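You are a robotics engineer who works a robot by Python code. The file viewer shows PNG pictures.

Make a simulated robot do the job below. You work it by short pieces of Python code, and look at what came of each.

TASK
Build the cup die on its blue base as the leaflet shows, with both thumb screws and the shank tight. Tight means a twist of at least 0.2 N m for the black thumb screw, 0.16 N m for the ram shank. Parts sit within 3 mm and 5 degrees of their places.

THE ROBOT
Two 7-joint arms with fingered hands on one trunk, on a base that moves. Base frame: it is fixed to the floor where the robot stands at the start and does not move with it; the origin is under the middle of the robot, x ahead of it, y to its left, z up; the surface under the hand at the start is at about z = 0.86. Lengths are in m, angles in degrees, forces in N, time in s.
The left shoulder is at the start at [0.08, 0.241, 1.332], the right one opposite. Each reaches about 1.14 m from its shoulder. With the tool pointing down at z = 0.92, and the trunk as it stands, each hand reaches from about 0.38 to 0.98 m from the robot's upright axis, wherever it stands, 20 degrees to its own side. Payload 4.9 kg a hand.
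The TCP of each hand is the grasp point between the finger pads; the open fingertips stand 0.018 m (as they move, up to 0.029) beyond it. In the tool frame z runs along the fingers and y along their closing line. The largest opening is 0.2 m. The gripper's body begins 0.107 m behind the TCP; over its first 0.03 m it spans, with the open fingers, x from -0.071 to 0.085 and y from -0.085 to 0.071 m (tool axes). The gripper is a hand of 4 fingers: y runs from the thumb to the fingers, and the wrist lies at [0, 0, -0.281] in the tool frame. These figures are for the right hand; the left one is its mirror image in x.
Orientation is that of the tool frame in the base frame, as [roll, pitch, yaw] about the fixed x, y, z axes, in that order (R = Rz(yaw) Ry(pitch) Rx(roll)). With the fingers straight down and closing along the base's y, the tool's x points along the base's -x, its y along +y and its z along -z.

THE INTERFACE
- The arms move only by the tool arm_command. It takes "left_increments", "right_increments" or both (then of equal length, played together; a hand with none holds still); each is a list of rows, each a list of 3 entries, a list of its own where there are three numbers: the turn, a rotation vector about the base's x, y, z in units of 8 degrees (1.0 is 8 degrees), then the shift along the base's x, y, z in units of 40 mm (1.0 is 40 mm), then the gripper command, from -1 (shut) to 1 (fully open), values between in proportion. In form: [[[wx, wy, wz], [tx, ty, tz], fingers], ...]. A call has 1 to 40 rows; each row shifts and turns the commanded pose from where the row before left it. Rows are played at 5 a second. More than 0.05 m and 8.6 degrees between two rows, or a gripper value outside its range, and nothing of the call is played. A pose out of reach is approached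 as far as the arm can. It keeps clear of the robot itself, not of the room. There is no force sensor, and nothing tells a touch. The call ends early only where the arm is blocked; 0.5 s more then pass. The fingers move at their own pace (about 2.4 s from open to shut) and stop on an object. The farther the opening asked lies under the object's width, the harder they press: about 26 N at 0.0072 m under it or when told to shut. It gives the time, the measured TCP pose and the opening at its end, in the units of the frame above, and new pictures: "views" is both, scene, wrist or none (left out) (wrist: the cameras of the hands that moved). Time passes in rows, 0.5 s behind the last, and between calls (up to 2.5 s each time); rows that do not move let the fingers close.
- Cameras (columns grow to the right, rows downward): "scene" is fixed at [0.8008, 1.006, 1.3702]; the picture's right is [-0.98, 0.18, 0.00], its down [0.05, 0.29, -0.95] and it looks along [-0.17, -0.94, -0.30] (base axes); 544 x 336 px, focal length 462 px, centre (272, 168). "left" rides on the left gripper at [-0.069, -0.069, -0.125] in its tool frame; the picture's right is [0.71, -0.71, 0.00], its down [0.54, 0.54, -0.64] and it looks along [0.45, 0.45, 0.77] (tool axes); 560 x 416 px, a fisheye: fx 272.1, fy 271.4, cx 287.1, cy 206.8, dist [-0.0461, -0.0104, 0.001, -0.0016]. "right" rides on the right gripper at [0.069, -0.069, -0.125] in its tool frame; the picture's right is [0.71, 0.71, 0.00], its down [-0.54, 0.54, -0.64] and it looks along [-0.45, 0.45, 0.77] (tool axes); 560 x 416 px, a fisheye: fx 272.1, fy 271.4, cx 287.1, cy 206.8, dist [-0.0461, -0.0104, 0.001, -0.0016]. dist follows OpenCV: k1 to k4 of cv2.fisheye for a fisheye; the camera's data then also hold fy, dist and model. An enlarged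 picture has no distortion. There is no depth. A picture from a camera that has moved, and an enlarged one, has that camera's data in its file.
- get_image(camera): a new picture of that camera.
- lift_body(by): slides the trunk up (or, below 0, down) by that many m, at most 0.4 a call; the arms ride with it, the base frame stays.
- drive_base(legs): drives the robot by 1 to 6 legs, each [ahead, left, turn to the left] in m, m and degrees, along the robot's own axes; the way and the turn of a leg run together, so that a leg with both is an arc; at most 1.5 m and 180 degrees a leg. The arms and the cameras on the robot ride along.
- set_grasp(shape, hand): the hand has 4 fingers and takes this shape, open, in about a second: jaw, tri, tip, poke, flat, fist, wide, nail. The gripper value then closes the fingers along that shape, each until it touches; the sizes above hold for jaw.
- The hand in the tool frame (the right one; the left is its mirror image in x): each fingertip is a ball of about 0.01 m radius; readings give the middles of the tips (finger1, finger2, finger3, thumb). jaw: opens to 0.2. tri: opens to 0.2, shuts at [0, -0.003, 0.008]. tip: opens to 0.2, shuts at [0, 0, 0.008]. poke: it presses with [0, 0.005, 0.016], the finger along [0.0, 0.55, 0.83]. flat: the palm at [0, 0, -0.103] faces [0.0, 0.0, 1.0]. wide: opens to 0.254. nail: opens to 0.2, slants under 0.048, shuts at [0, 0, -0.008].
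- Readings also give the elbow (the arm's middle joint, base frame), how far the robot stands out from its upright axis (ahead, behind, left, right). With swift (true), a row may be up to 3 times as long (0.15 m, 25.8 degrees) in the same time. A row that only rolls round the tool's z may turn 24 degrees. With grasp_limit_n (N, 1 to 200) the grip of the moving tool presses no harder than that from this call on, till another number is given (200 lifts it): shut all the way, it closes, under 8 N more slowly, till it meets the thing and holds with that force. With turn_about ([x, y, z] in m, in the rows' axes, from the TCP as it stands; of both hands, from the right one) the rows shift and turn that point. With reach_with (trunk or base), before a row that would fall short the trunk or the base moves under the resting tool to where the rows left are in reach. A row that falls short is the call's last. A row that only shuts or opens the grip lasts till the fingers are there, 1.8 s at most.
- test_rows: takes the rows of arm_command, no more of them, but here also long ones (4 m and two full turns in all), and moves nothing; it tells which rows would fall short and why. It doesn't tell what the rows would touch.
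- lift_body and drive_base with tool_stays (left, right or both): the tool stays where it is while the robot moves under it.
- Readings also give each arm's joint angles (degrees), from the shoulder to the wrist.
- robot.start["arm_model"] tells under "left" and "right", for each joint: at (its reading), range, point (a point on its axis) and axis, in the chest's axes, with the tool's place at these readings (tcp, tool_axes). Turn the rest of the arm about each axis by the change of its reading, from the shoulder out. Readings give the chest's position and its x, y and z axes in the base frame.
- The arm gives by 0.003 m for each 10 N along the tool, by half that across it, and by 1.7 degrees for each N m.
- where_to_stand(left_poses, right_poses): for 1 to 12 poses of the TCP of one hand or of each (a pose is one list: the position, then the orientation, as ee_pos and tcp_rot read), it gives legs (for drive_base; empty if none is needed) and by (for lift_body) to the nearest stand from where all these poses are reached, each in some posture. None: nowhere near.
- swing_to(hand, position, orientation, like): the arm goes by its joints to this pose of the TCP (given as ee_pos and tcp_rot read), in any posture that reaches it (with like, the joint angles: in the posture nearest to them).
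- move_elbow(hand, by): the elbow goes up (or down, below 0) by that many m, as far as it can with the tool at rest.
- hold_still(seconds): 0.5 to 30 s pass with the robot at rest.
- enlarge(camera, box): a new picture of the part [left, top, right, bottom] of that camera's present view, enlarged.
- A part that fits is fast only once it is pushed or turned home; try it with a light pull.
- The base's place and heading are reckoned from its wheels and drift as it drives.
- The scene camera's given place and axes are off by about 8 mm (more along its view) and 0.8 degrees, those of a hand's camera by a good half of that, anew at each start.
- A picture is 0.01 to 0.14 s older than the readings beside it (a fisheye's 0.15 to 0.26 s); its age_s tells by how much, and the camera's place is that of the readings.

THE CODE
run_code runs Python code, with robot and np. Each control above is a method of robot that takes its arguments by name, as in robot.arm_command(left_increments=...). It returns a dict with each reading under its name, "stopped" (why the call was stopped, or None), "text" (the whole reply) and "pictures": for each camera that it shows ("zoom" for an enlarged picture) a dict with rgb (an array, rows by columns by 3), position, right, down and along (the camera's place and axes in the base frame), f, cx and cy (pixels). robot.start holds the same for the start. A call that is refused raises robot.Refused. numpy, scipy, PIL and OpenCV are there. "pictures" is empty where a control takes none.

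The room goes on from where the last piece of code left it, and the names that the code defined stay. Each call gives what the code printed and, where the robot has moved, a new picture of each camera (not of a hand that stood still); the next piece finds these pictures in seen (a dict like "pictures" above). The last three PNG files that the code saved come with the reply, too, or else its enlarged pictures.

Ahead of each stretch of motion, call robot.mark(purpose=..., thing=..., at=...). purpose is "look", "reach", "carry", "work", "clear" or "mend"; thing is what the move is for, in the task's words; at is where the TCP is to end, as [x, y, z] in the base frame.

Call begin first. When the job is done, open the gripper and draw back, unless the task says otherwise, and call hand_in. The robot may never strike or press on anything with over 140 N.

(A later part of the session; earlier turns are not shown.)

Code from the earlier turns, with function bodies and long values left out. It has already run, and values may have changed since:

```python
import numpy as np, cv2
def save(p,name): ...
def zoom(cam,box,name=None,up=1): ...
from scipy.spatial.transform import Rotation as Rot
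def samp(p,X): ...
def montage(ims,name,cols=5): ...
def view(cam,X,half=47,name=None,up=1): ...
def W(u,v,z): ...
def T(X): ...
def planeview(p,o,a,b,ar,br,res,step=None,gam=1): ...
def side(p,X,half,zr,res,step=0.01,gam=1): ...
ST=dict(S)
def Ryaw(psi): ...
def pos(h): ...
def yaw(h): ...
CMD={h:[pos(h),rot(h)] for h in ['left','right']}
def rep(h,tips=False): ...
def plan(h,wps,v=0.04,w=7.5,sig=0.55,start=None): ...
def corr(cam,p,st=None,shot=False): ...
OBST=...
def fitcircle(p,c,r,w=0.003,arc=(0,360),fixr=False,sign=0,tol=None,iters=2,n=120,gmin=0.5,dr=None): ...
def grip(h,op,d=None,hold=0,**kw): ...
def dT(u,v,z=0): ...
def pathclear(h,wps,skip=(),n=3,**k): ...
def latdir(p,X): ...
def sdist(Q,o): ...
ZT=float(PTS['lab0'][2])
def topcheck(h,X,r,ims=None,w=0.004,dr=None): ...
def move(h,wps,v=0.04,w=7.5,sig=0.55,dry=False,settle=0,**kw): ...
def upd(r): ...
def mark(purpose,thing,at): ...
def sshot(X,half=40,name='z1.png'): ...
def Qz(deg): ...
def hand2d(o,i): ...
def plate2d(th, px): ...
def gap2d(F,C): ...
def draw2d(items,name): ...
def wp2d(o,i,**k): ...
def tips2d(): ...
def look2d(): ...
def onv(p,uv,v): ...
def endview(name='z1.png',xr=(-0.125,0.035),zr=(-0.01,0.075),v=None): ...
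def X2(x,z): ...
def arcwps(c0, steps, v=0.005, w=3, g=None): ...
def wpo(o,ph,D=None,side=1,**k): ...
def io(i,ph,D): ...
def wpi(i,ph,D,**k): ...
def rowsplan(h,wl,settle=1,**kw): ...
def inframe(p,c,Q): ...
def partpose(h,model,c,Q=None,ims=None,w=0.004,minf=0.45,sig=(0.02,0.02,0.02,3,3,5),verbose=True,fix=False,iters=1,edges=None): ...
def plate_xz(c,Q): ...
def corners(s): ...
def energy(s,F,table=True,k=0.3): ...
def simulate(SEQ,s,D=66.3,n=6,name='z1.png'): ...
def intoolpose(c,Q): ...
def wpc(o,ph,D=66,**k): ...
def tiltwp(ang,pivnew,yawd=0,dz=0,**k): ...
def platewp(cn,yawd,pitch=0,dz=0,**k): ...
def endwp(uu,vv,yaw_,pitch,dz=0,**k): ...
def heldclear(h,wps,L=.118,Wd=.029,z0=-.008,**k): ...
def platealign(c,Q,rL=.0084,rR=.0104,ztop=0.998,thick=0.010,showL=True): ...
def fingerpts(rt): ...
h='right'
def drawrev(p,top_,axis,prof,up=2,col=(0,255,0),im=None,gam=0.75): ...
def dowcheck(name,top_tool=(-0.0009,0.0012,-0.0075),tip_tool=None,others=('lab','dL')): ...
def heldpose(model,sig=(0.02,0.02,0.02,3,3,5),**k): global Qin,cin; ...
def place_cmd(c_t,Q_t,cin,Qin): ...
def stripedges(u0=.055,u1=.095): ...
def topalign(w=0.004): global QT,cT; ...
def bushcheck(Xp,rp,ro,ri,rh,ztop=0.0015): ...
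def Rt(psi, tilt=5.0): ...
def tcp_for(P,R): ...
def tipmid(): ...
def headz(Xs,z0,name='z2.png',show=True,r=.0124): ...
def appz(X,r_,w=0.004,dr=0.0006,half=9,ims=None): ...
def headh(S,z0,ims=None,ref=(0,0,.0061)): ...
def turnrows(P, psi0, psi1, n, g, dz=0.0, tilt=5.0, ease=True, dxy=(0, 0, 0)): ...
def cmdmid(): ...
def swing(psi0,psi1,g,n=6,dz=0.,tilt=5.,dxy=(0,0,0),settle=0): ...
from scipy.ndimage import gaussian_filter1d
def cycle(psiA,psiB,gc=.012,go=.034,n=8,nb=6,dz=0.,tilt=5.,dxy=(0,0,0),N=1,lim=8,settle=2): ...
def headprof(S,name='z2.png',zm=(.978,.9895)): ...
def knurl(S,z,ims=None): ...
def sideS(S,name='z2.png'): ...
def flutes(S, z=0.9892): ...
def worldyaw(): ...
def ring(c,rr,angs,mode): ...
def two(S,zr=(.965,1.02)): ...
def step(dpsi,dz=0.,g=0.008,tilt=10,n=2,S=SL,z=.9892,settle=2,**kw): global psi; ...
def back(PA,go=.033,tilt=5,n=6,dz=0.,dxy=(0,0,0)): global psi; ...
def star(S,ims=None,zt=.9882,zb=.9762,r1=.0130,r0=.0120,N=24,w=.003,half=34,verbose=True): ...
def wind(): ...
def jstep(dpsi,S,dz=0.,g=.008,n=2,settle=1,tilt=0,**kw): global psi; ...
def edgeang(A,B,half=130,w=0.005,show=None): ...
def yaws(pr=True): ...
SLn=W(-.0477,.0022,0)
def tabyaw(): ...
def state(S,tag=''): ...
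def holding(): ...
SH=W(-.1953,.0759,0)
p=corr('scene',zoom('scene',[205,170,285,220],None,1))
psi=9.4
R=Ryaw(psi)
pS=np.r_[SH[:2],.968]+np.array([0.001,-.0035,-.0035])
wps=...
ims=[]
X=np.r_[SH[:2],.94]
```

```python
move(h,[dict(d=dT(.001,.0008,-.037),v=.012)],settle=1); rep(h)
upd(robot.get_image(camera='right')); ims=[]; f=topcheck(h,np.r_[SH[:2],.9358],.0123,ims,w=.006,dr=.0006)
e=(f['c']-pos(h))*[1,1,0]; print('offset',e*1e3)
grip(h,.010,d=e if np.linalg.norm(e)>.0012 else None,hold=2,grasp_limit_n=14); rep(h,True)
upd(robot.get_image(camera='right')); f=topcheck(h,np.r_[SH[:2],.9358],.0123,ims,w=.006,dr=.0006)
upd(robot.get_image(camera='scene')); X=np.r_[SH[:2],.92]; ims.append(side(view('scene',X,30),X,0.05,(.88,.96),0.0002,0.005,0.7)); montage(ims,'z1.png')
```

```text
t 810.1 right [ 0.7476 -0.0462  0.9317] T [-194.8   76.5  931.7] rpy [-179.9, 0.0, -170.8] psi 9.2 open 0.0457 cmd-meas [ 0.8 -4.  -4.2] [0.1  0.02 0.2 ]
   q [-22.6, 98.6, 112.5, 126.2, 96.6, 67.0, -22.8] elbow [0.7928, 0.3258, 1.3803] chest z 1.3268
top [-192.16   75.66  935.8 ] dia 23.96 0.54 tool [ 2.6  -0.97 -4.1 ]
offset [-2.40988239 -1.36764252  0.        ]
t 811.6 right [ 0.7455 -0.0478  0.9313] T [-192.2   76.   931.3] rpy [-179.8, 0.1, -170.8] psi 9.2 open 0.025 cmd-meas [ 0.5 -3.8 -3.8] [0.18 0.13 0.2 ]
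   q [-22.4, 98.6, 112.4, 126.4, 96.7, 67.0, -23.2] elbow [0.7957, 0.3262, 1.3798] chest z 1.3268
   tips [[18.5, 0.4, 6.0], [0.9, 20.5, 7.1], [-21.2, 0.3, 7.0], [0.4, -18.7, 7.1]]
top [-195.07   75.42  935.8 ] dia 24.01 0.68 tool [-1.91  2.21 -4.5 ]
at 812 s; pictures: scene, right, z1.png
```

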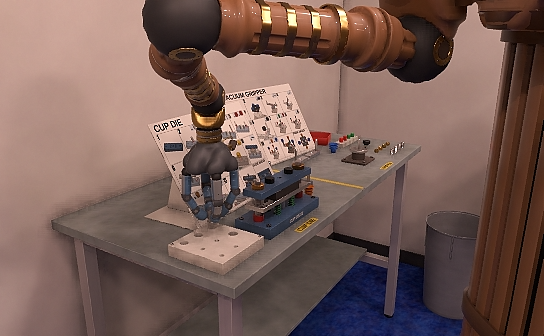

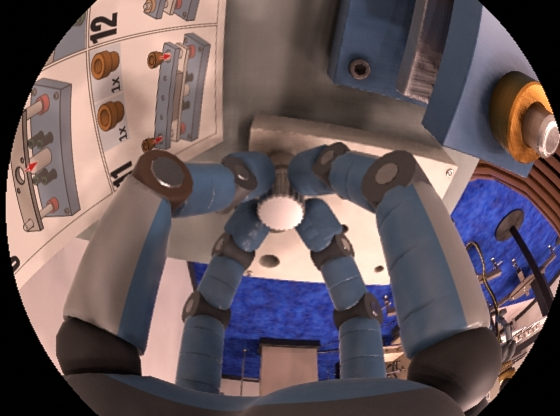

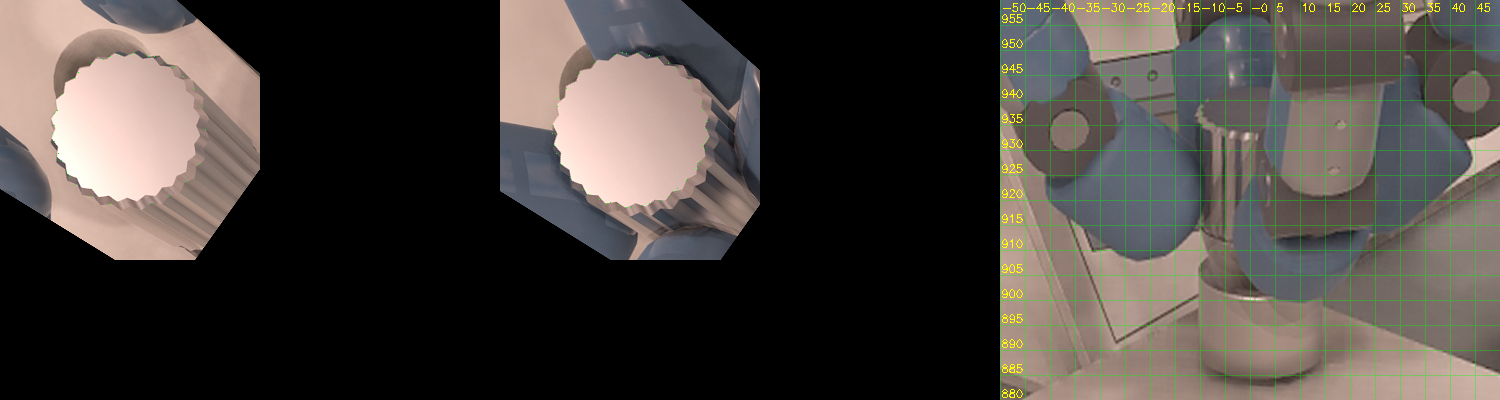

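```python
OBST.pop('shank',None); C0=W(-.0003,.0015,0)
psi=118.; R=Ryaw(psi)
pC=np.r_[C0[:2],1.046]+np.array([0.001,-.003,-.003])
wps=[dict(d=[0,0,.026],v=.011),dict(p=W(-.185,.074,1.02),R=Ryaw(22),v=.03),dict(p=W(-.13,.06,1.068),R=Ryaw(48)),dict(p=W(-.02,.012,1.068),R=Ryaw(104)),dict(p=pC,R=R,v=.012)]
pathclear(h,wps,n=5,w=8)
_,out=plan(h,wps,w=8); tipsP=np.array([T(o[0])-[0,0,z] for o in out for z in (.057,.041,.025)]); rad=np.tile([.005,.013,.013],len(out))
print({k:round(float((sdist(tipsP[9:],o)-rad[9:]).min())*1e3,1) for k,o in OBST.items() if k in('pilL','bushL','scrL','top','scrR')})
move(h,wps,w=8,dry=True)
mark('carry','ram shank',np.r_[C0[:2],1.025])
move(h,wps,w=8,settle=3); rep(h,True)
def two(S,zr=(.965,1.02),zc=.985):
    r=upd(robot.get_image(camera='right')); r=upd(robot.get_image(camera='scene'))
    X=np.r_[S[:2],zc]; p=view(h,X,40); ps=view('scene',np.r_[S[:2],zc+.01],22)
    montage([side(ps,X,0.03,zr,0.0001,0.005,0.6),planeview(p,np.r_[S[:2],0],latdir(p,X),np.array([0,0,1.]),(-.025,.025),zr,0.0001,0.005,0.6)],'z1.png')
    print('scene lat',T(W(0,0,0)+latdir(ps,X))[:2].round(3),'hand lat',T(W(0,0,0)+latdir(p,X))[:2].round(3))
two(C0,(.96,1.04),.99)
```

```text
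clear [(6.2, 'top', 'f1'), (25.1, 'tray', 'f1'), (27.5, 'bushL', 'f1'), (29.6, 'strip', 'f1'), (35.2, 'pilL', 'f1')]
{'pilL': 33.0, 'top': 5.0, 'bushL': 31.0, 'scrL': 18.6, 'scrR': 22.3}
19 every row is in reach
t 816.3 right [ 0.5607 -0.1356  1.0472] T [  -1.1    2.9 1047.2] rpy [179.8, -0.1, -62.0] psi 118.0 open 0.0249 cmd-meas [-0.6 -2.6 -4.2] [ 0.18 -0.13  0.  ]
   q [-3.4, 106.9, 98.8, 138.8, 85.3, 71.6, -161.7] elbow [0.8004, 0.178, 1.4568] chest z 1.3305
   tips [[18.5, 0.4, 6.0], [0.9, 20.5, 7.1], [-20.4, -0.3, 7.3], [0.4, -18.7, 7.1]]
scene lat [ 0.525 -0.851] hand lat [-0.909 -0.417]
at 816 s; pictures: scene, right, z1.png
```

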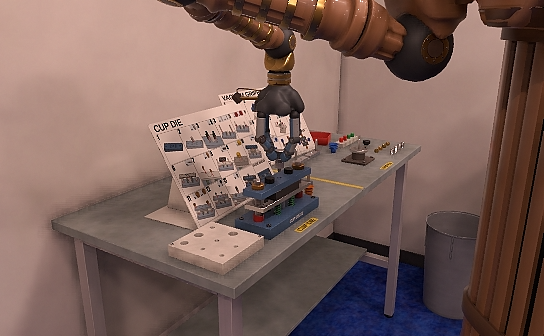

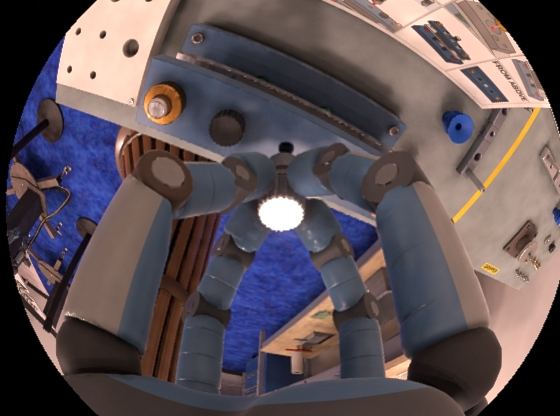

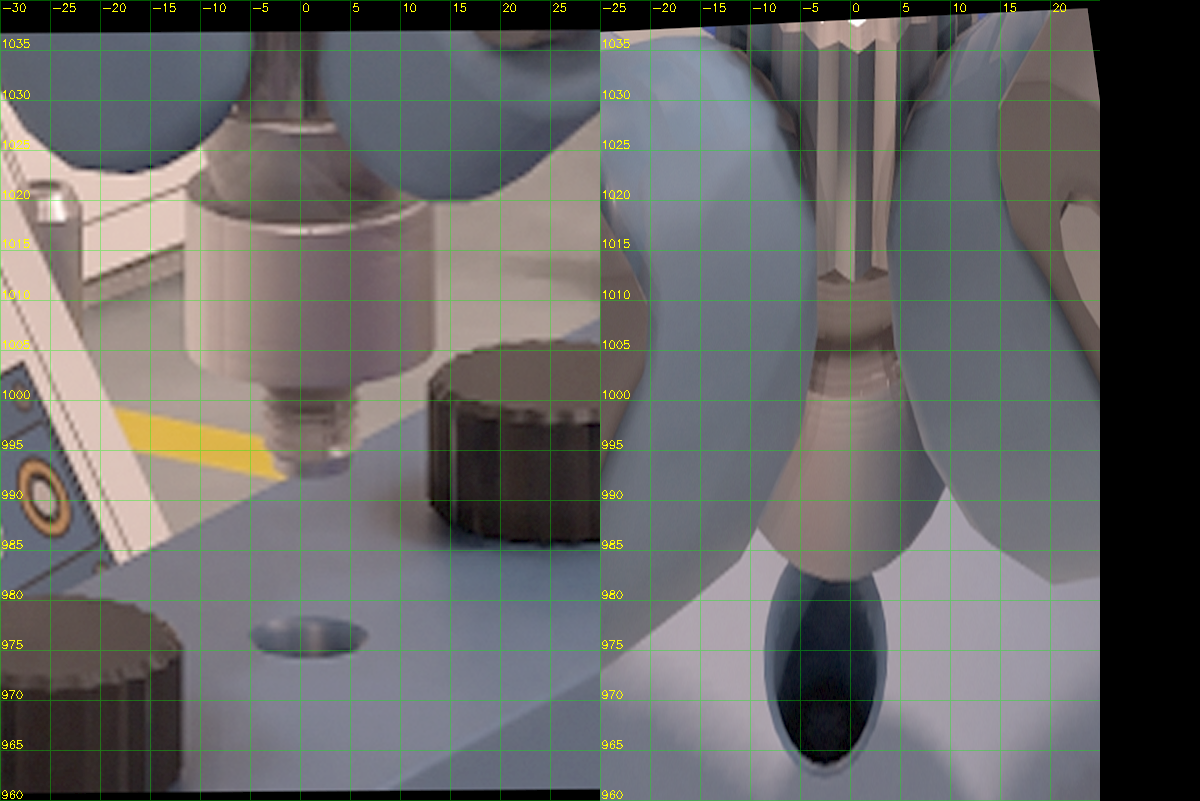

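```python
move(h,[dict(d=dT(.0014,.0013,-.0135),v=.007)],settle=2); rep(h); two(C0,(.96,1.02),.985)
```

```text
t 817.6 right [ 0.5615 -0.1371  1.0343] T [-6.0000e-01  4.5000e+00  1.0343e+03] rpy [179.8, -0.1, -62.0] psi 118.0 open 0.0261 cmd-meas [-1.4 -3.1 -4.8] [ 0.18 -0.13  0.  ]
   q [-2.8, 105.9, 100.6, 138.5, 87.2, 71.1, -162.2] elbow [0.7998, 0.1723, 1.4448] chest z 1.3305
scene lat [ 0.525 -0.851] hand lat [-0.914 -0.406]
at 818 s; pictures: scene, right, z1.png
```

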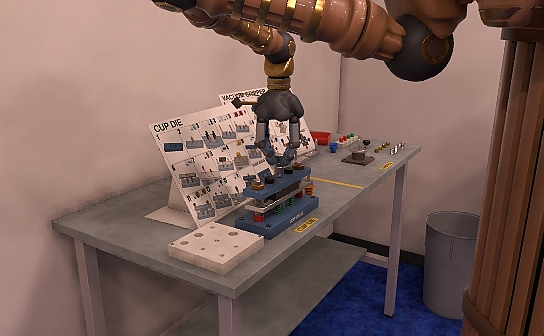

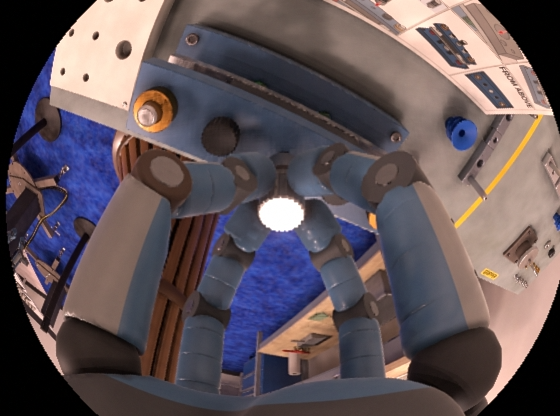

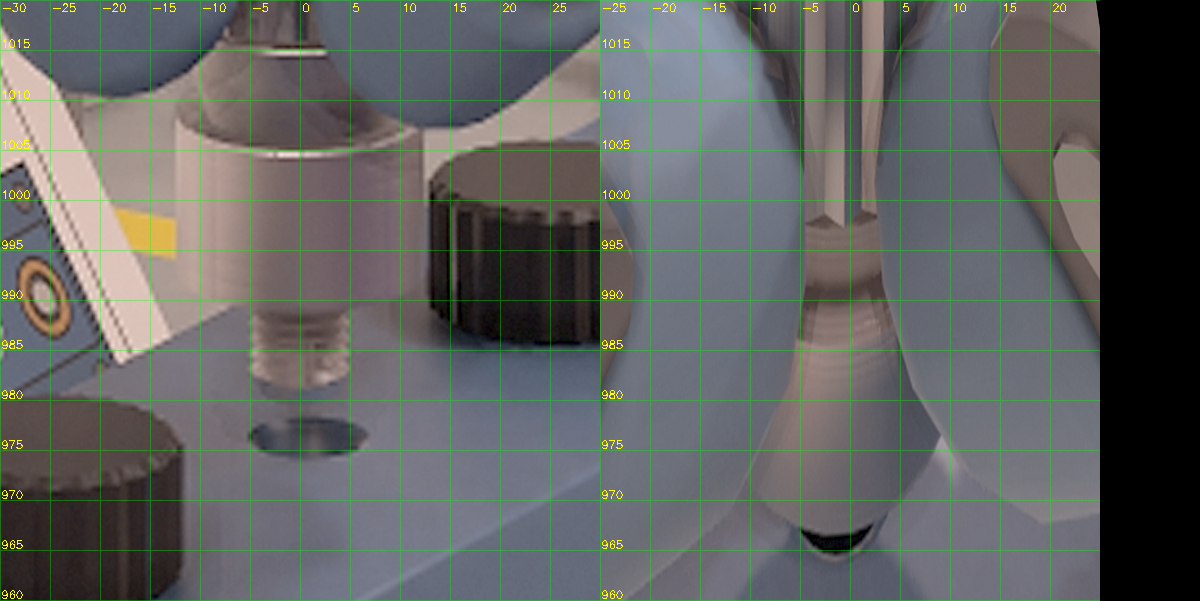

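```python
move(h,[dict(d=dT(.0005,-.0007,-.003),n=1.5),dict(d=[0,0,-.006],v=.004)],settle=2); rep(h,True); two(C0,(.96,1.02),.985)
```

```text
t 819.1 right [ 0.5605 -0.1369  1.0226] T [-1.0000e-01  3.6000e+00  1.0226e+03] rpy [179.9, -0.1, -62.0] psi 118.0 open 0.0259 cmd-meas [-1.3 -3.1 -2.1] [ 0.14 -0.04  0.  ]
   q [-2.2, 105.2, 102.0, 138.5, 88.7, 70.7, -162.8] elbow [0.8022, 0.1653, 1.4405] chest z 1.3304
   tips [[18.5, 0.4, 6.0], [0.3, 21.1, 7.1], [-21.5, 0.1, 7.7], [-0.1, -18.8, 5.5]]
scene lat [ 0.525 -0.851] hand lat [-0.915 -0.403]
at 819 s; pictures: scene, right, z1.png
```

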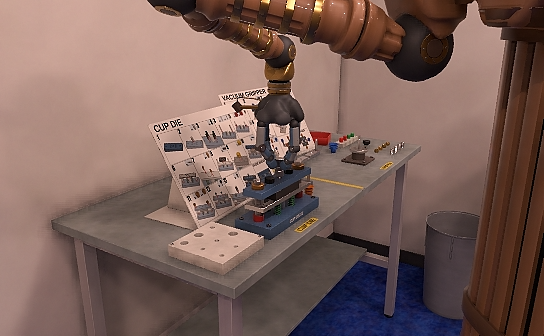

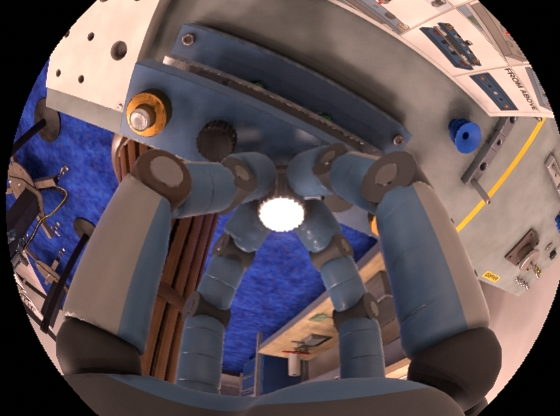

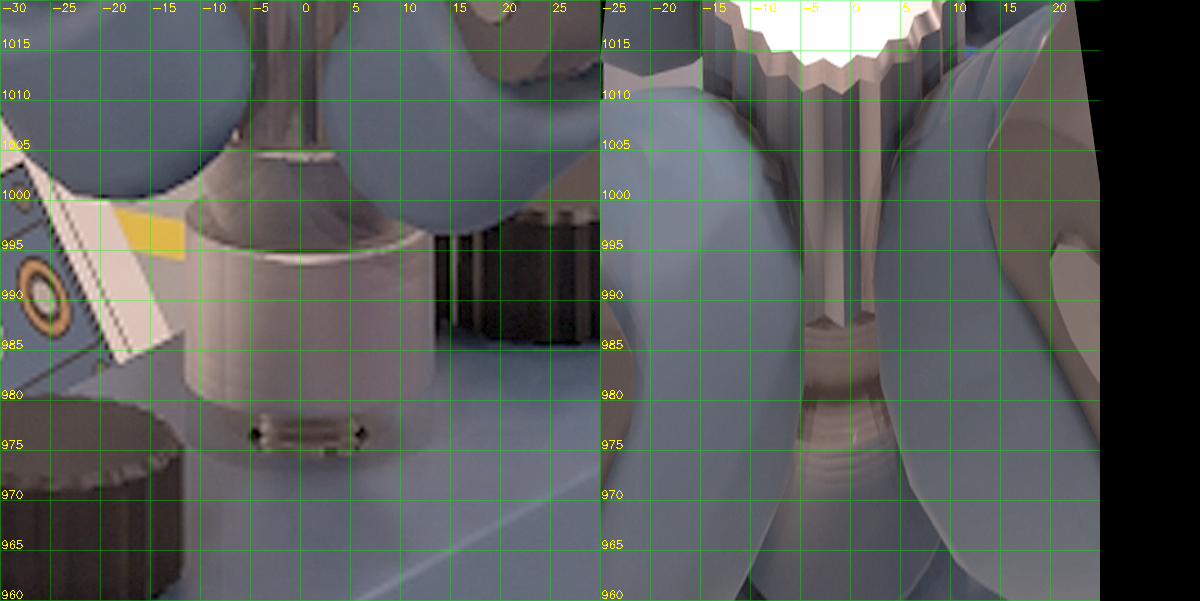

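```python
ims=[]; f=topcheck(h,np.r_[pos(h)[:2],1.0285],.012,ims,w=.006,dr=.0006)
tp=np.array(ST['right_fingertips']); ax=np.array([(tp[0,0]+tp[2,0])/2,(tp[1,1]+tp[3,1])/2,0]); print('axis by tips',ax*1e3)
def roll(dpsi,n,g,dz=0.,ax=(0,0,0),dxy=(0,0,0),start=None):
    p0,R0=start or CMD[h]; c=p0+R0@np.array(ax); s=np.arange(1,n+1)/n; s=0.75*s+0.25*(0.5-0.5*np.cos(np.pi*s)); o=[]
    for x in s:
        R=Rot.from_euler('z',dpsi*x,degrees=True).as_matrix()@R0; o.append(dict(p=c+np.array([0,0,dz*x])+np.array(dxy)*x-R@np.array(ax),R=R,g=g))
    return o
def shz(name='z2.png',z0=(.986,.997)):
    upd(robot.get_image(camera='scene')); X=np.r_[C0[:2],.99]; ps=view('scene',X,14); res=.00006; zr=(.968,1.008)
    im=side(ps,X,0.025,zr,res,None).astype(float).mean(2); z=zr[1]-np.arange(im.shape[0])*res; la=-.025+np.arange(im.shape[1])*res
    col=im[:,abs(la-.0008)<.003].mean(1); m=(z>z0[0])&(z<z0[1]); j=np.where(m)[0][np.argmax(gaussian_filter1d(col,2)[m])]
    save(side(ps,X,0.025,zr,res,0.002,0.6),name); print('rim %.2f'%(z[j]*1e3)); return z[j]
shz('z1.png')
```

```text
top [   1.51    2.05 1028.5 ] dia 23.5 0.84 tool [-1.   2.  -5.9]
axis by tips [-1.5   1.15  0.  ]
rim 994.26
at 819 s; pictures: z1.png
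```

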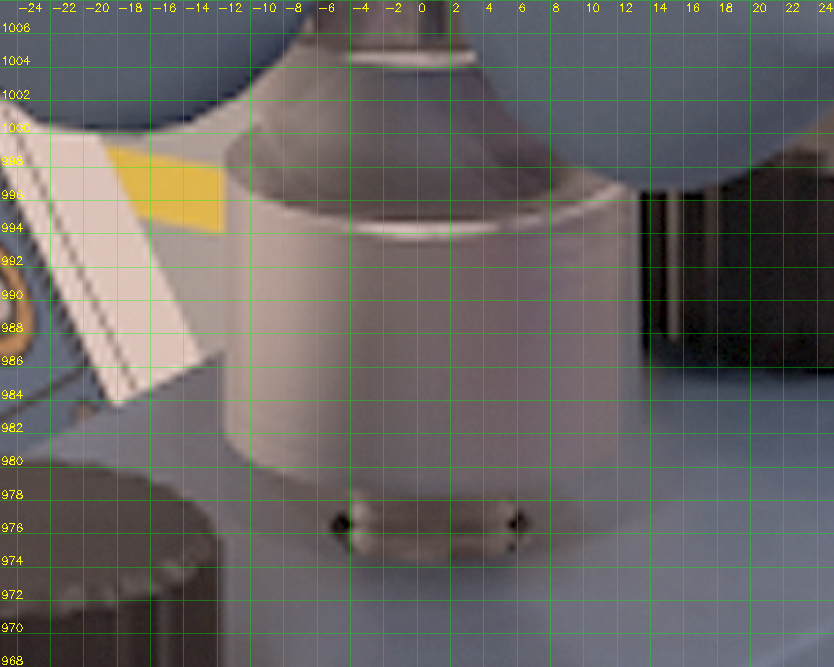

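```python
ax=np.array([-.0013,.0014,0])
mark('work','ram shank',pos(h))
p0,R0=CMD[h]; p1=p0+[0,0,-.0015]
wl=[dict(p=p1,R=R0,g=.010)]+roll(-323,20,.010,-.0013,ax,start=(p1,R0))
rowsplan(h,wl,settle=2,swift=True,grasp_limit_n=14); psi-=323; rep(h,True); shz(); print('wind',wind())
```

```text
t 823.9 right [ 0.5592 -0.1353  1.0214] T [-3.0000e-01  1.6000e+00  1.0214e+03] rpy [179.7, -0.1, -25.0] psi 155.0 open 0.0259 cmd-meas [-0.  -3.5 -3.7] [ 0.31 -0.04  0.  ]
   q [-2.8, 102.9, 101.1, 138.8, 90.0, 72.9, 160.0] elbow [0.8057, 0.1733, 1.4246] chest z 1.3305
   tips [[18.5, 0.4, 6.0], [1.2, 20.9, 6.3], [-20.1, 0.1, 6.1], [-0.1, -17.8, 5.9]]
rim 986.88
wind -0.0002617993878109694
at 824 s; pictures: scene, right, z2.png
```

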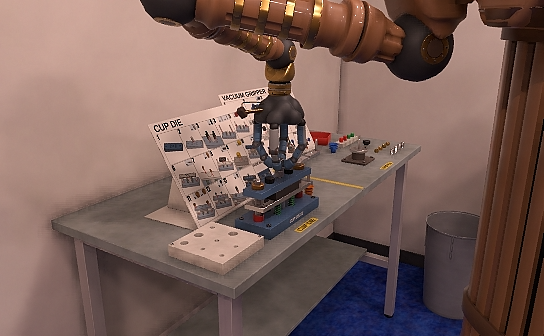

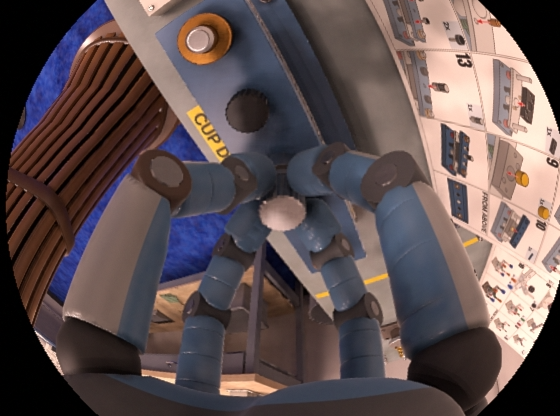

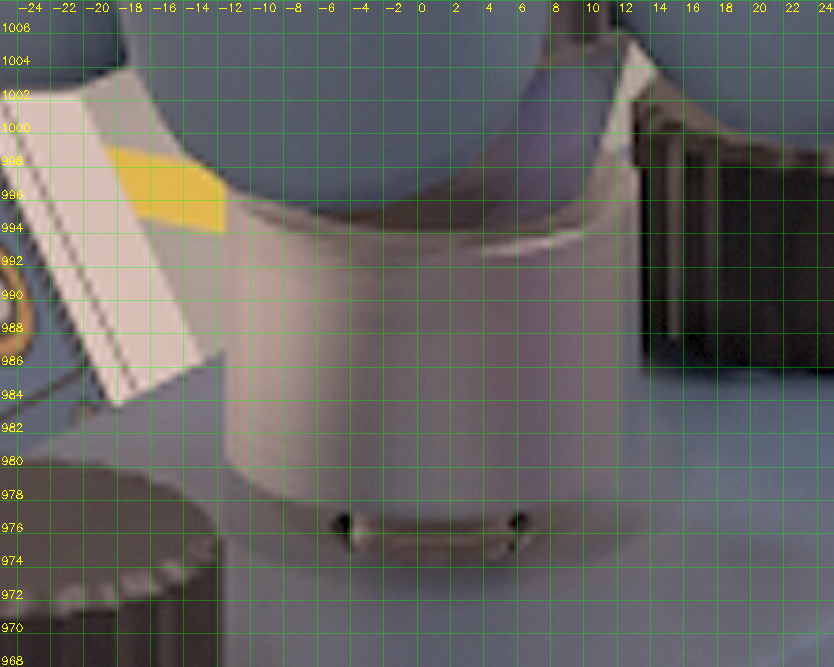

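```python
def axtips():
    tp=np.array(ST['right_fingertips']); return np.array([(tp[0,0]+tp[2,0])/2,(tp[1,1]+tp[3,1])/2,0])
def regrip(dpsi,n=15,dz=0.,lim=14,gain=1.):
    global psi
    p0,R0=CMD[h]; d=R0@axtips()*gain
    wl=[dict(p=p0,R=R0,g=.040)]+roll(dpsi,n,.040,dz,dxy=d); wl+=[wl[-1],dict(wl[-1],g=.010)]
    rowsplan(h,wl,settle=0,swift=True,grasp_limit_n=lim); psi+=dpsi
    print('regrip: axis',(axtips()*1e3).round(1),'open',ST['right_opening'],'q7',ST['right_joint angles'][6],'tcp',(T(pos(h))*1e3).round(1))
def stroke(dpsi,n,lim=14,settle=1):
    global psi
    rowsplan(h,roll(dpsi,n,.010,dpsi/360*.0015,axtips()),settle=settle,swift=True,grasp_limit_n=lim); psi+=dpsi
    tp=np.array(ST['right_fingertips'])*1e3
    print('psi %.1f wind %.2f q7 %.1f'%(psi,wind(),ST['right_joint angles'][6]),'lag',np.round([-tp[0,1],tp[1,0],tp[2,1],-tp[3,0]],1),'r',np.linalg.norm(tp[:,:2],axis=1).round(1),'z',tp[:,2].round(1),'cmd-meas',((CMD[h][0]-pos(h))*1e3).round(1),'tcp',(T(pos(h))*1e3).round(1))
regrip(323,dz=.001); shz('z1.png'); stroke(-323,17); shz('z2.png')
```

```text
regrip: axis [-0.7 -1.3  0. ] open 0.0203 q7 -163.1 tcp [   1.4    2.  1021.9]
rim 992.88
psi -205.0 wind -0.10 q7 159.9 lag [ 0.3 -0.4 -0.3  0.2] r [18.6 18.9 20.  20.4] z [7.3 8.3 8.8 7.9] cmd-meas [-0.5 -2.7 -2.6] tcp [   1.2    3.  1020. ]
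rim 986.88
at 834 s; pictures: scene, right, z1.png, z2.png
```

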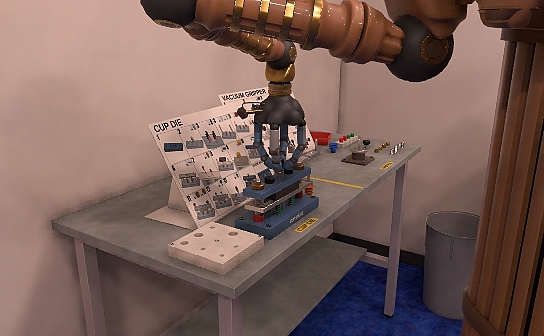

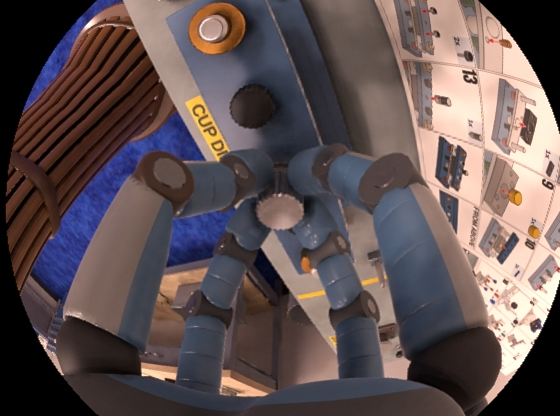

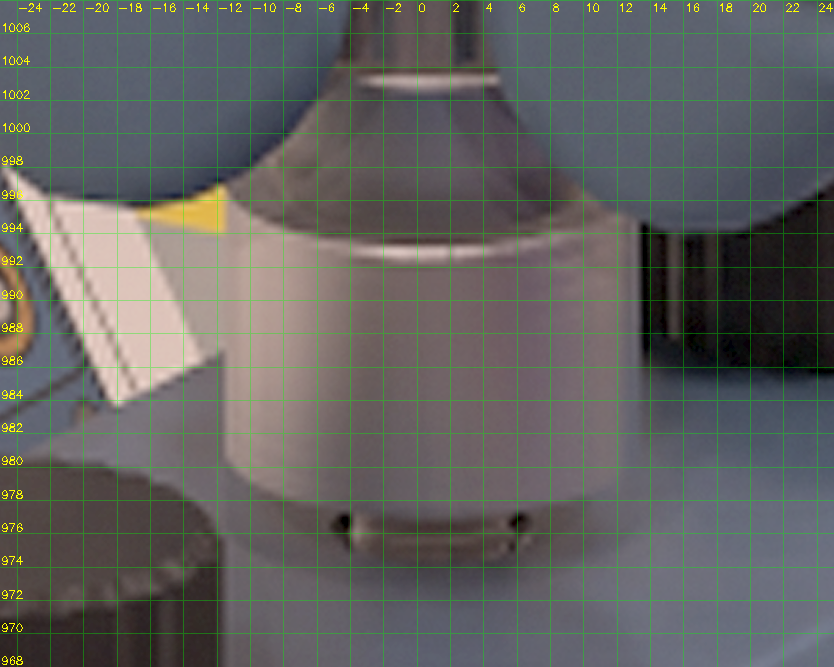

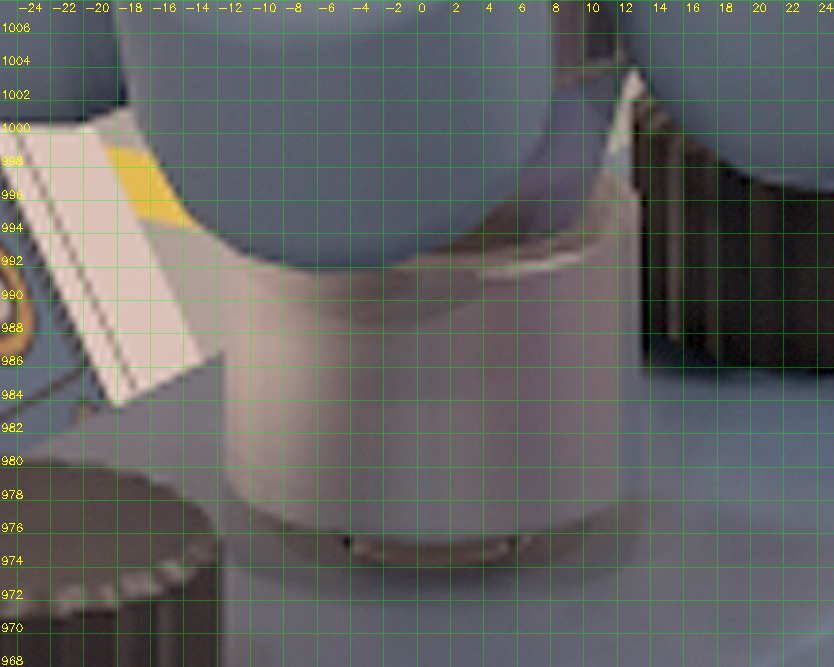

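```python
regrip(323,dz=.0013); z=shz('z1.png',(.985,.995)); stroke(-323,17); regrip(323,dz=.0013); z=shz('z2.png',(.985,.995))
```

```text
regrip: axis [ 0.6 -0.2  0. ] open 0.0229 q7 -163.2 tcp [7.0000e-01 1.3000e+00 1.0219e+03]
rim 991.50
psi -205.0 wind -0.10 q7 160.1 lag [-0.2  0.3 -0.6 -0.1] r [20.  19.8 18.9 20.2] z [6.5 7.9 6.9 7.1] cmd-meas [ 0.5 -3.3 -2.9] tcp [   1.4    1.1 1020.2]
regrip: axis [-0.2 -0.3  0. ] open 0.0263 q7 -162.9 tcp [8.0000e-01 1.3000e+00 1.0221e+03]
rim 990.12
at 849 s; pictures: scene, right, z1.png, z2.png
```

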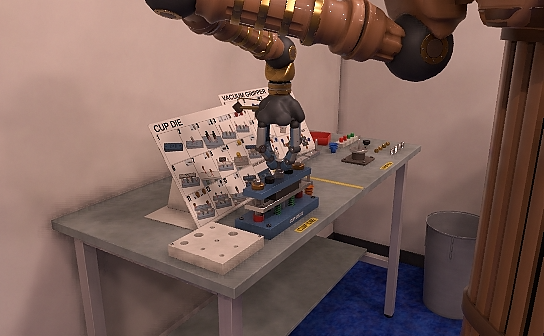

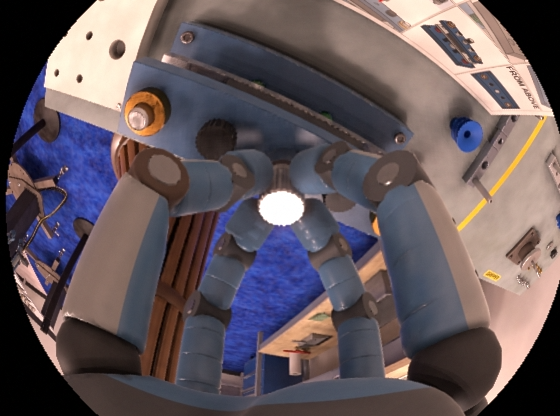

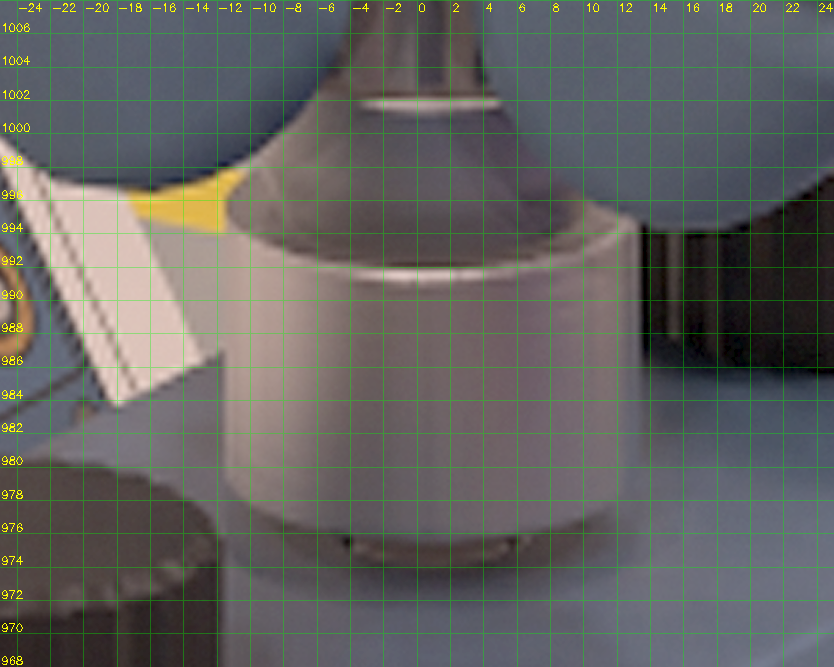

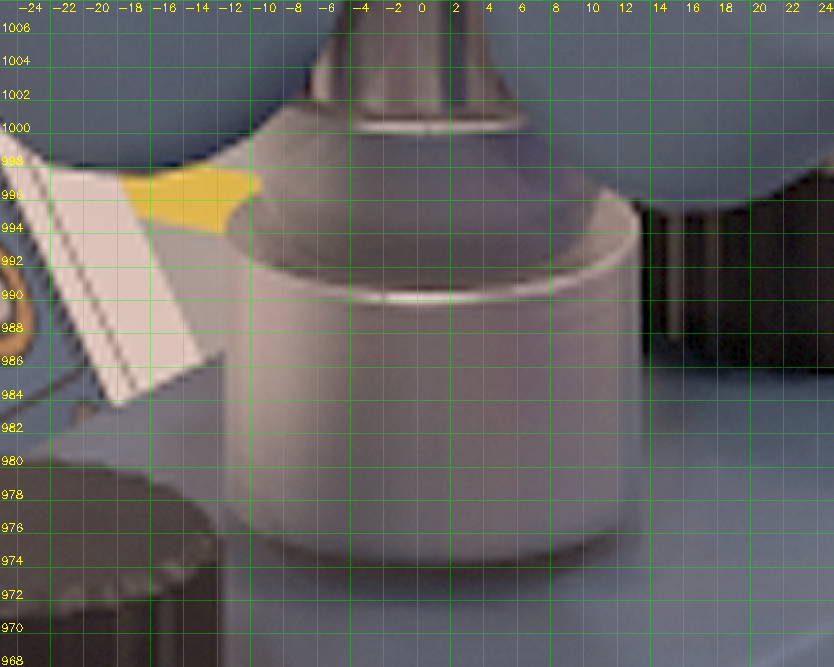

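```python
stroke(-323,18); w=wind()
if w<0.3: regrip(250,n=12,dz=.0005); z=shz('z2.png',(.985,.995))
```

```text
psi -205.0 wind -0.10 q7 159.9 lag [ 1.2  1.8 -0.8 -0.1] r [20.9 19.6 19.7 20.2] z [6.4 6.1 6.9 7.1] cmd-meas [ 1.6 -3.2 -2.9] tcp [   1.7    1.1 1020.2]
regrip: axis [ 0.  -0.3  0. ] open 0.0236 q7 -89.6 tcp [-4.0000e-01  2.0000e+00  1.0192e+03]
rim 988.74
at 859 s; pictures: scene, right, z2.png
```

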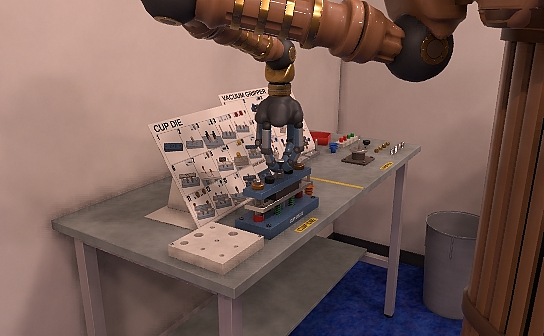

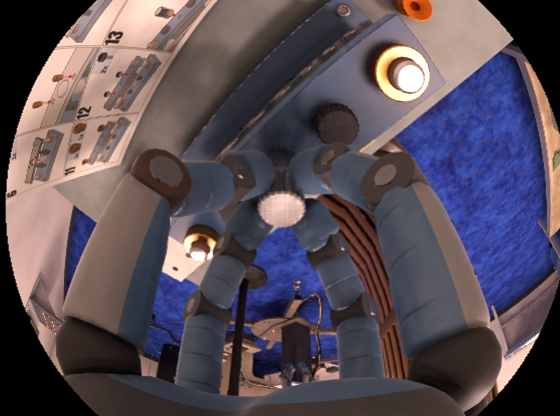

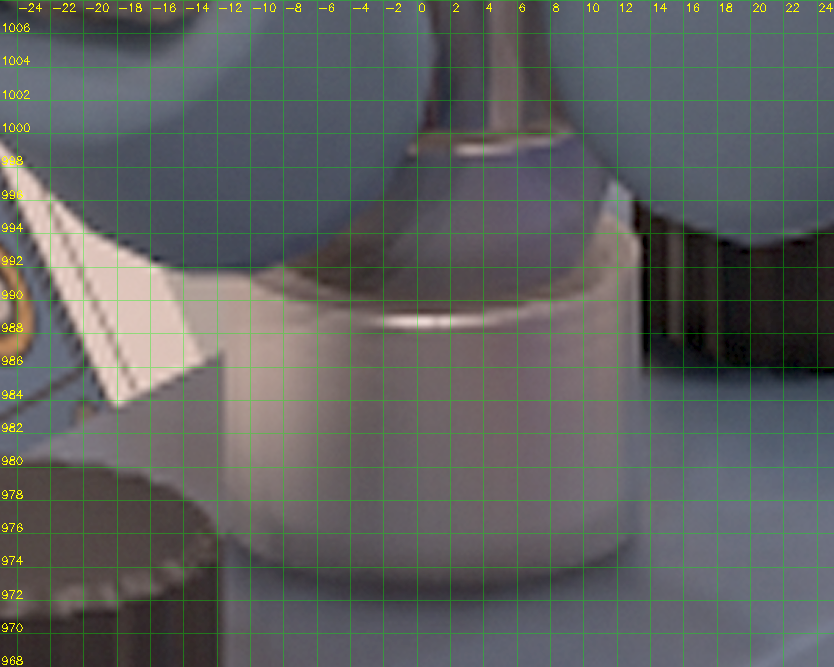

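```python
def lagm():
    tp=np.array(ST['right_fingertips'])*1e3; return (-tp[0,1]+tp[1,0]+tp[2,1])/3
for dp,n in [(-55,4)]+[(-25,2)]*6:
    stroke(dp,n,lim=18,settle=1)
    if wind()>0.35 or lagm()>2.0: break
shz('z2.png',(.985,.995))
```

```text
psi -10.0 wind -0.20 q7 -34.6 lag [-1.1  0.1  0.4 -0.1] r [19.4 19.2 19.4 20.2] z [7.  6.8 7.1 7.1] cmd-meas [ 0.1 -3.8 -1.2] tcp [-5.0000e-01  2.2000e+00  1.0187e+03]
psi -35.0 wind -0.10 q7 -9.6 lag [-1.1  0.1  0.4 -0.1] r [19.4 19.2 19.4 20.2] z [7.  6.8 7.1 7.1] cmd-meas [ 0.8 -2.6 -0.2] tcp [8.0000e-01 2.8000e+00 1.0176e+03]
psi -60.0 wind -0.10 q7 15.5 lag [-1.1  0.1 -0.4 -0.1] r [19.4 19.2 19.  20.2] z [7.  6.8 7.2 7.1] cmd-meas [ 0.8 -2.8 -0.1] tcp [7.0000e-01 2.8000e+00 1.0174e+03]
psi -85.0 wind -0.10 q7 40.0 lag [ 1.1  0.1 -0.4 -0.1] r [20.3 19.2 19.  20.2] z [6.9 6.8 7.2 7.1] cmd-meas [ 0.6 -2.6 -0.3] tcp [9.0000e-01 3.3000e+00 1.0175e+03]
psi -110.0 wind 0.20 q7 64.9 lag [ 3.4  3.1  0.9 -0.1] r [21.  19.  17.2 20.2] z [7.5 6.6 7.1 7.1] cmd-meas [ 1.1 -3.3 -0.9] tcp [1.000e+00 2.300e+00 1.018e+03]
rim 988.38
at 863 s; pictures: scene, right, z2.png
```

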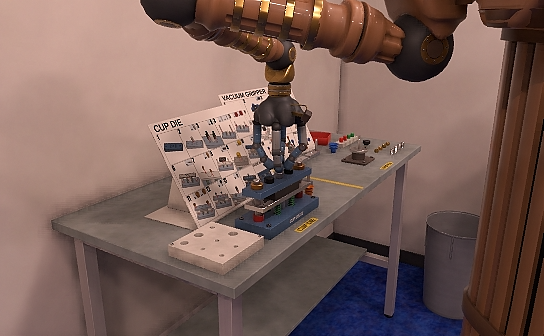

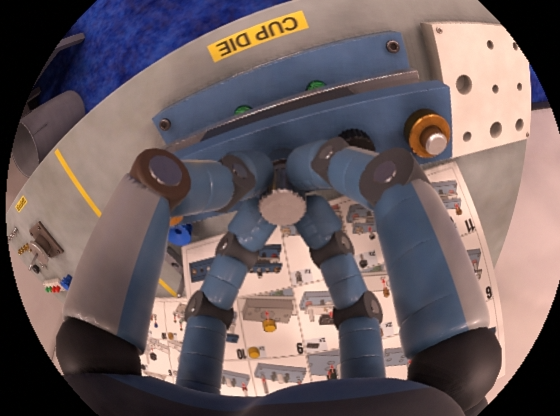

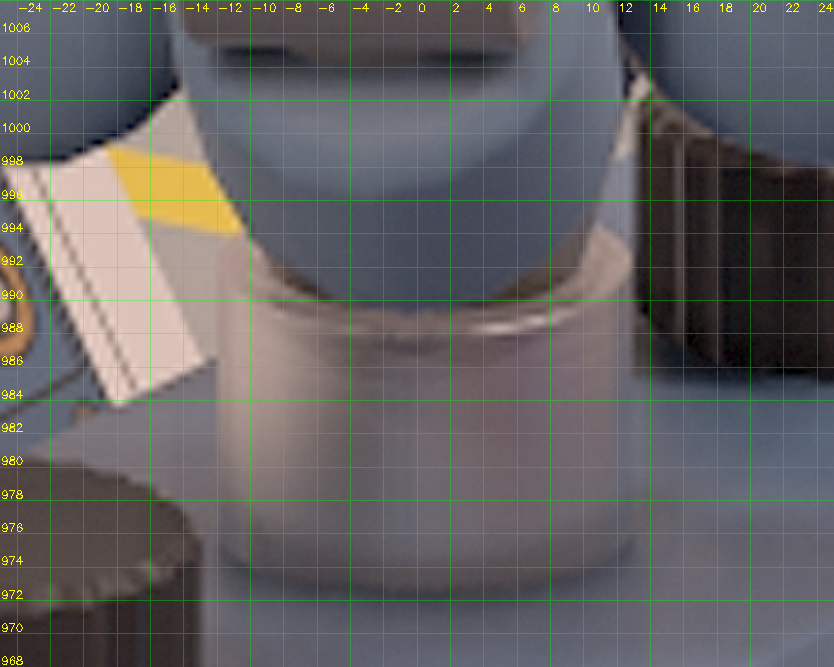

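```python
def tabyaw():
    a,l=edgeang(W(-.15,-.11,ZT),W(.15,-.11,ZT),170,w=.008); return round(float(((yaw(h)-a-psi+180)%360)-180),2),round(l['frac'],2)
def shphase(ims=None,z=1.0228):
    X=np.r_[pos(h)[:2],z]; p=view(h,X,40); f=fitcircle(p,X,.0118,0.004,dr=0.0005)
    a=np.radians(np.arange(0,360,0.5)); rr=np.linspace(.0111,.0125,8)
    I,ok=samp(p,f['c']+np.stack([np.cos(a)[:,None]*rr,np.sin(a)[:,None]*rr,0*a[:,None]*rr],-1)); I=np.asarray(I,float)
    if I.ndim==3: I=I.mean(2)
    s=I.mean(1); s=s-gaussian_filter1d(s,30,mode='wrap'); Fq=(s*np.exp(-1j*24*a)).sum()
    if ims is not None: ims.append(cv2.resize(p['rgb'],(330,330)))
    return round(float(np.degrees(-np.angle(Fq))/24%15),2),round(float(abs(Fq))),round(f['frac'],2)
def shstate():
    upd(robot.get_image(camera='right')); y=tabyaw(); print('    true',y,'phase',shphase(ims)); return y[0]
ims=[]; y=shstate()
for k in range(3):
    stroke(-6,1,lim=26,settle=3); y=shstate()
    if wind()>0.6: break
montage(ims,'z1.png'); upd(robot.get_image(camera='scene')); sshot(W(0,0,.95),60,'z2.png')
```

```text
true (1.56, 1.0) phase (2.75, 2404, 0.65)
psi -116.0 wind 0.70 q7 70.4 lag [ 3.2  3.1  0.9 -0.1] r [20.8 19.  17.2 20.2] z [7.  6.6 7.1 7.1] cmd-meas [ 1.1 -3.4 -0.8] tcp [   1.1    2.1 1017.9]
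    true (0.92, 1.0) phase (13.88, 2717, 0.58)
at 865 s; pictures: scene, right, z1.png, z2.png
```

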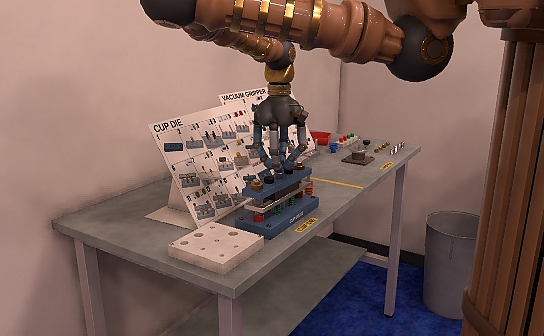

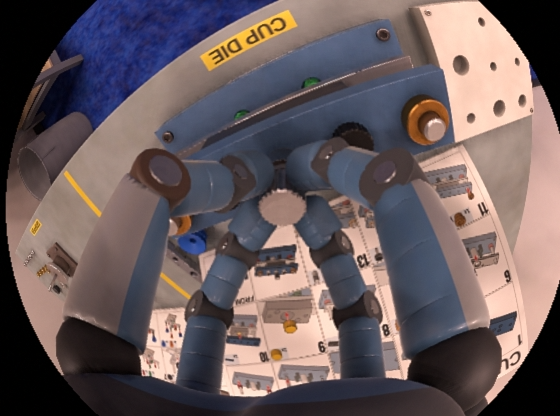

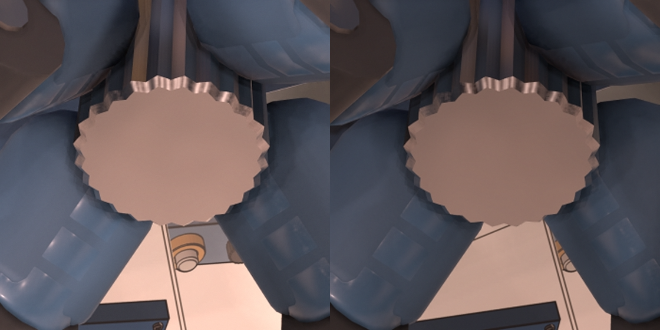

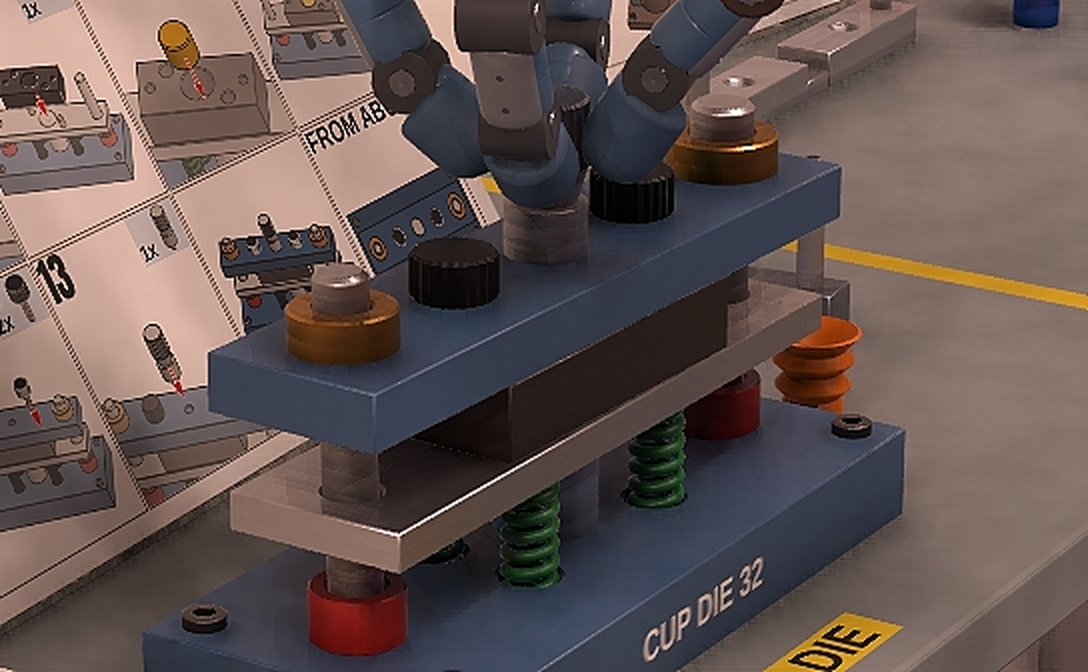

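```python
mark('clear','ram shank',W(0,-.005,1.085))
grip(h,.05,hold=2); print('wind',wind()); ims=[]; shstate()
wps=[dict(d=[0,0,.035],v=.015,g=.07),dict(p=W(0,-.005,1.082),R=Ryaw(-90),v=.015,g=.11)]
OBST['ram']=('c',0,0,.013,1.023); pathclear(h,wps,n=4,w=8)
move(h,wps,w=8,settle=3); psi=-90.; rep(h,True); upd(robot.get_image(camera='right')); upd(robot.get_image(camera='scene'))
save(view(h,W(0,-.02,.95),170),'z1.png'); sshot(W(0,0,.95),60,'z2.png')
```

```text
wind -0.10026154554006057
    true (0.11, 1.0) phase (1.08, 1993, 0.64)
clear [(11.7, 'ram', 'f1'), (15.3, 'scrL', 'f1'), (15.8, 'scrR', 'f3'), (28.7, 'top', 'f1')]
t 869.0 right [ 0.5543 -0.1263  1.0841] T [  -3.5   -8.2 1084.1] rpy [179.9, -0.1, 90.1] psi -89.9 open 0.1085 cmd-meas [-0.1 -4.7 -2.1] [-0.1  0.1 -0.1]
   q [-5.3, 108.7, 92.8, 139.9, 79.8, 74.3, 46.8] elbow [0.7919, 0.188, 1.4695] chest z 1.3284
   tips [[64.0, 0.4, 8.5], [-0.2, 64.3, 8.2], [-64.1, -0.1, 9.5], [-0.6, -65.1, 7.1]]
at 869 s; pictures: scene, right, z1.png, z2.png
```

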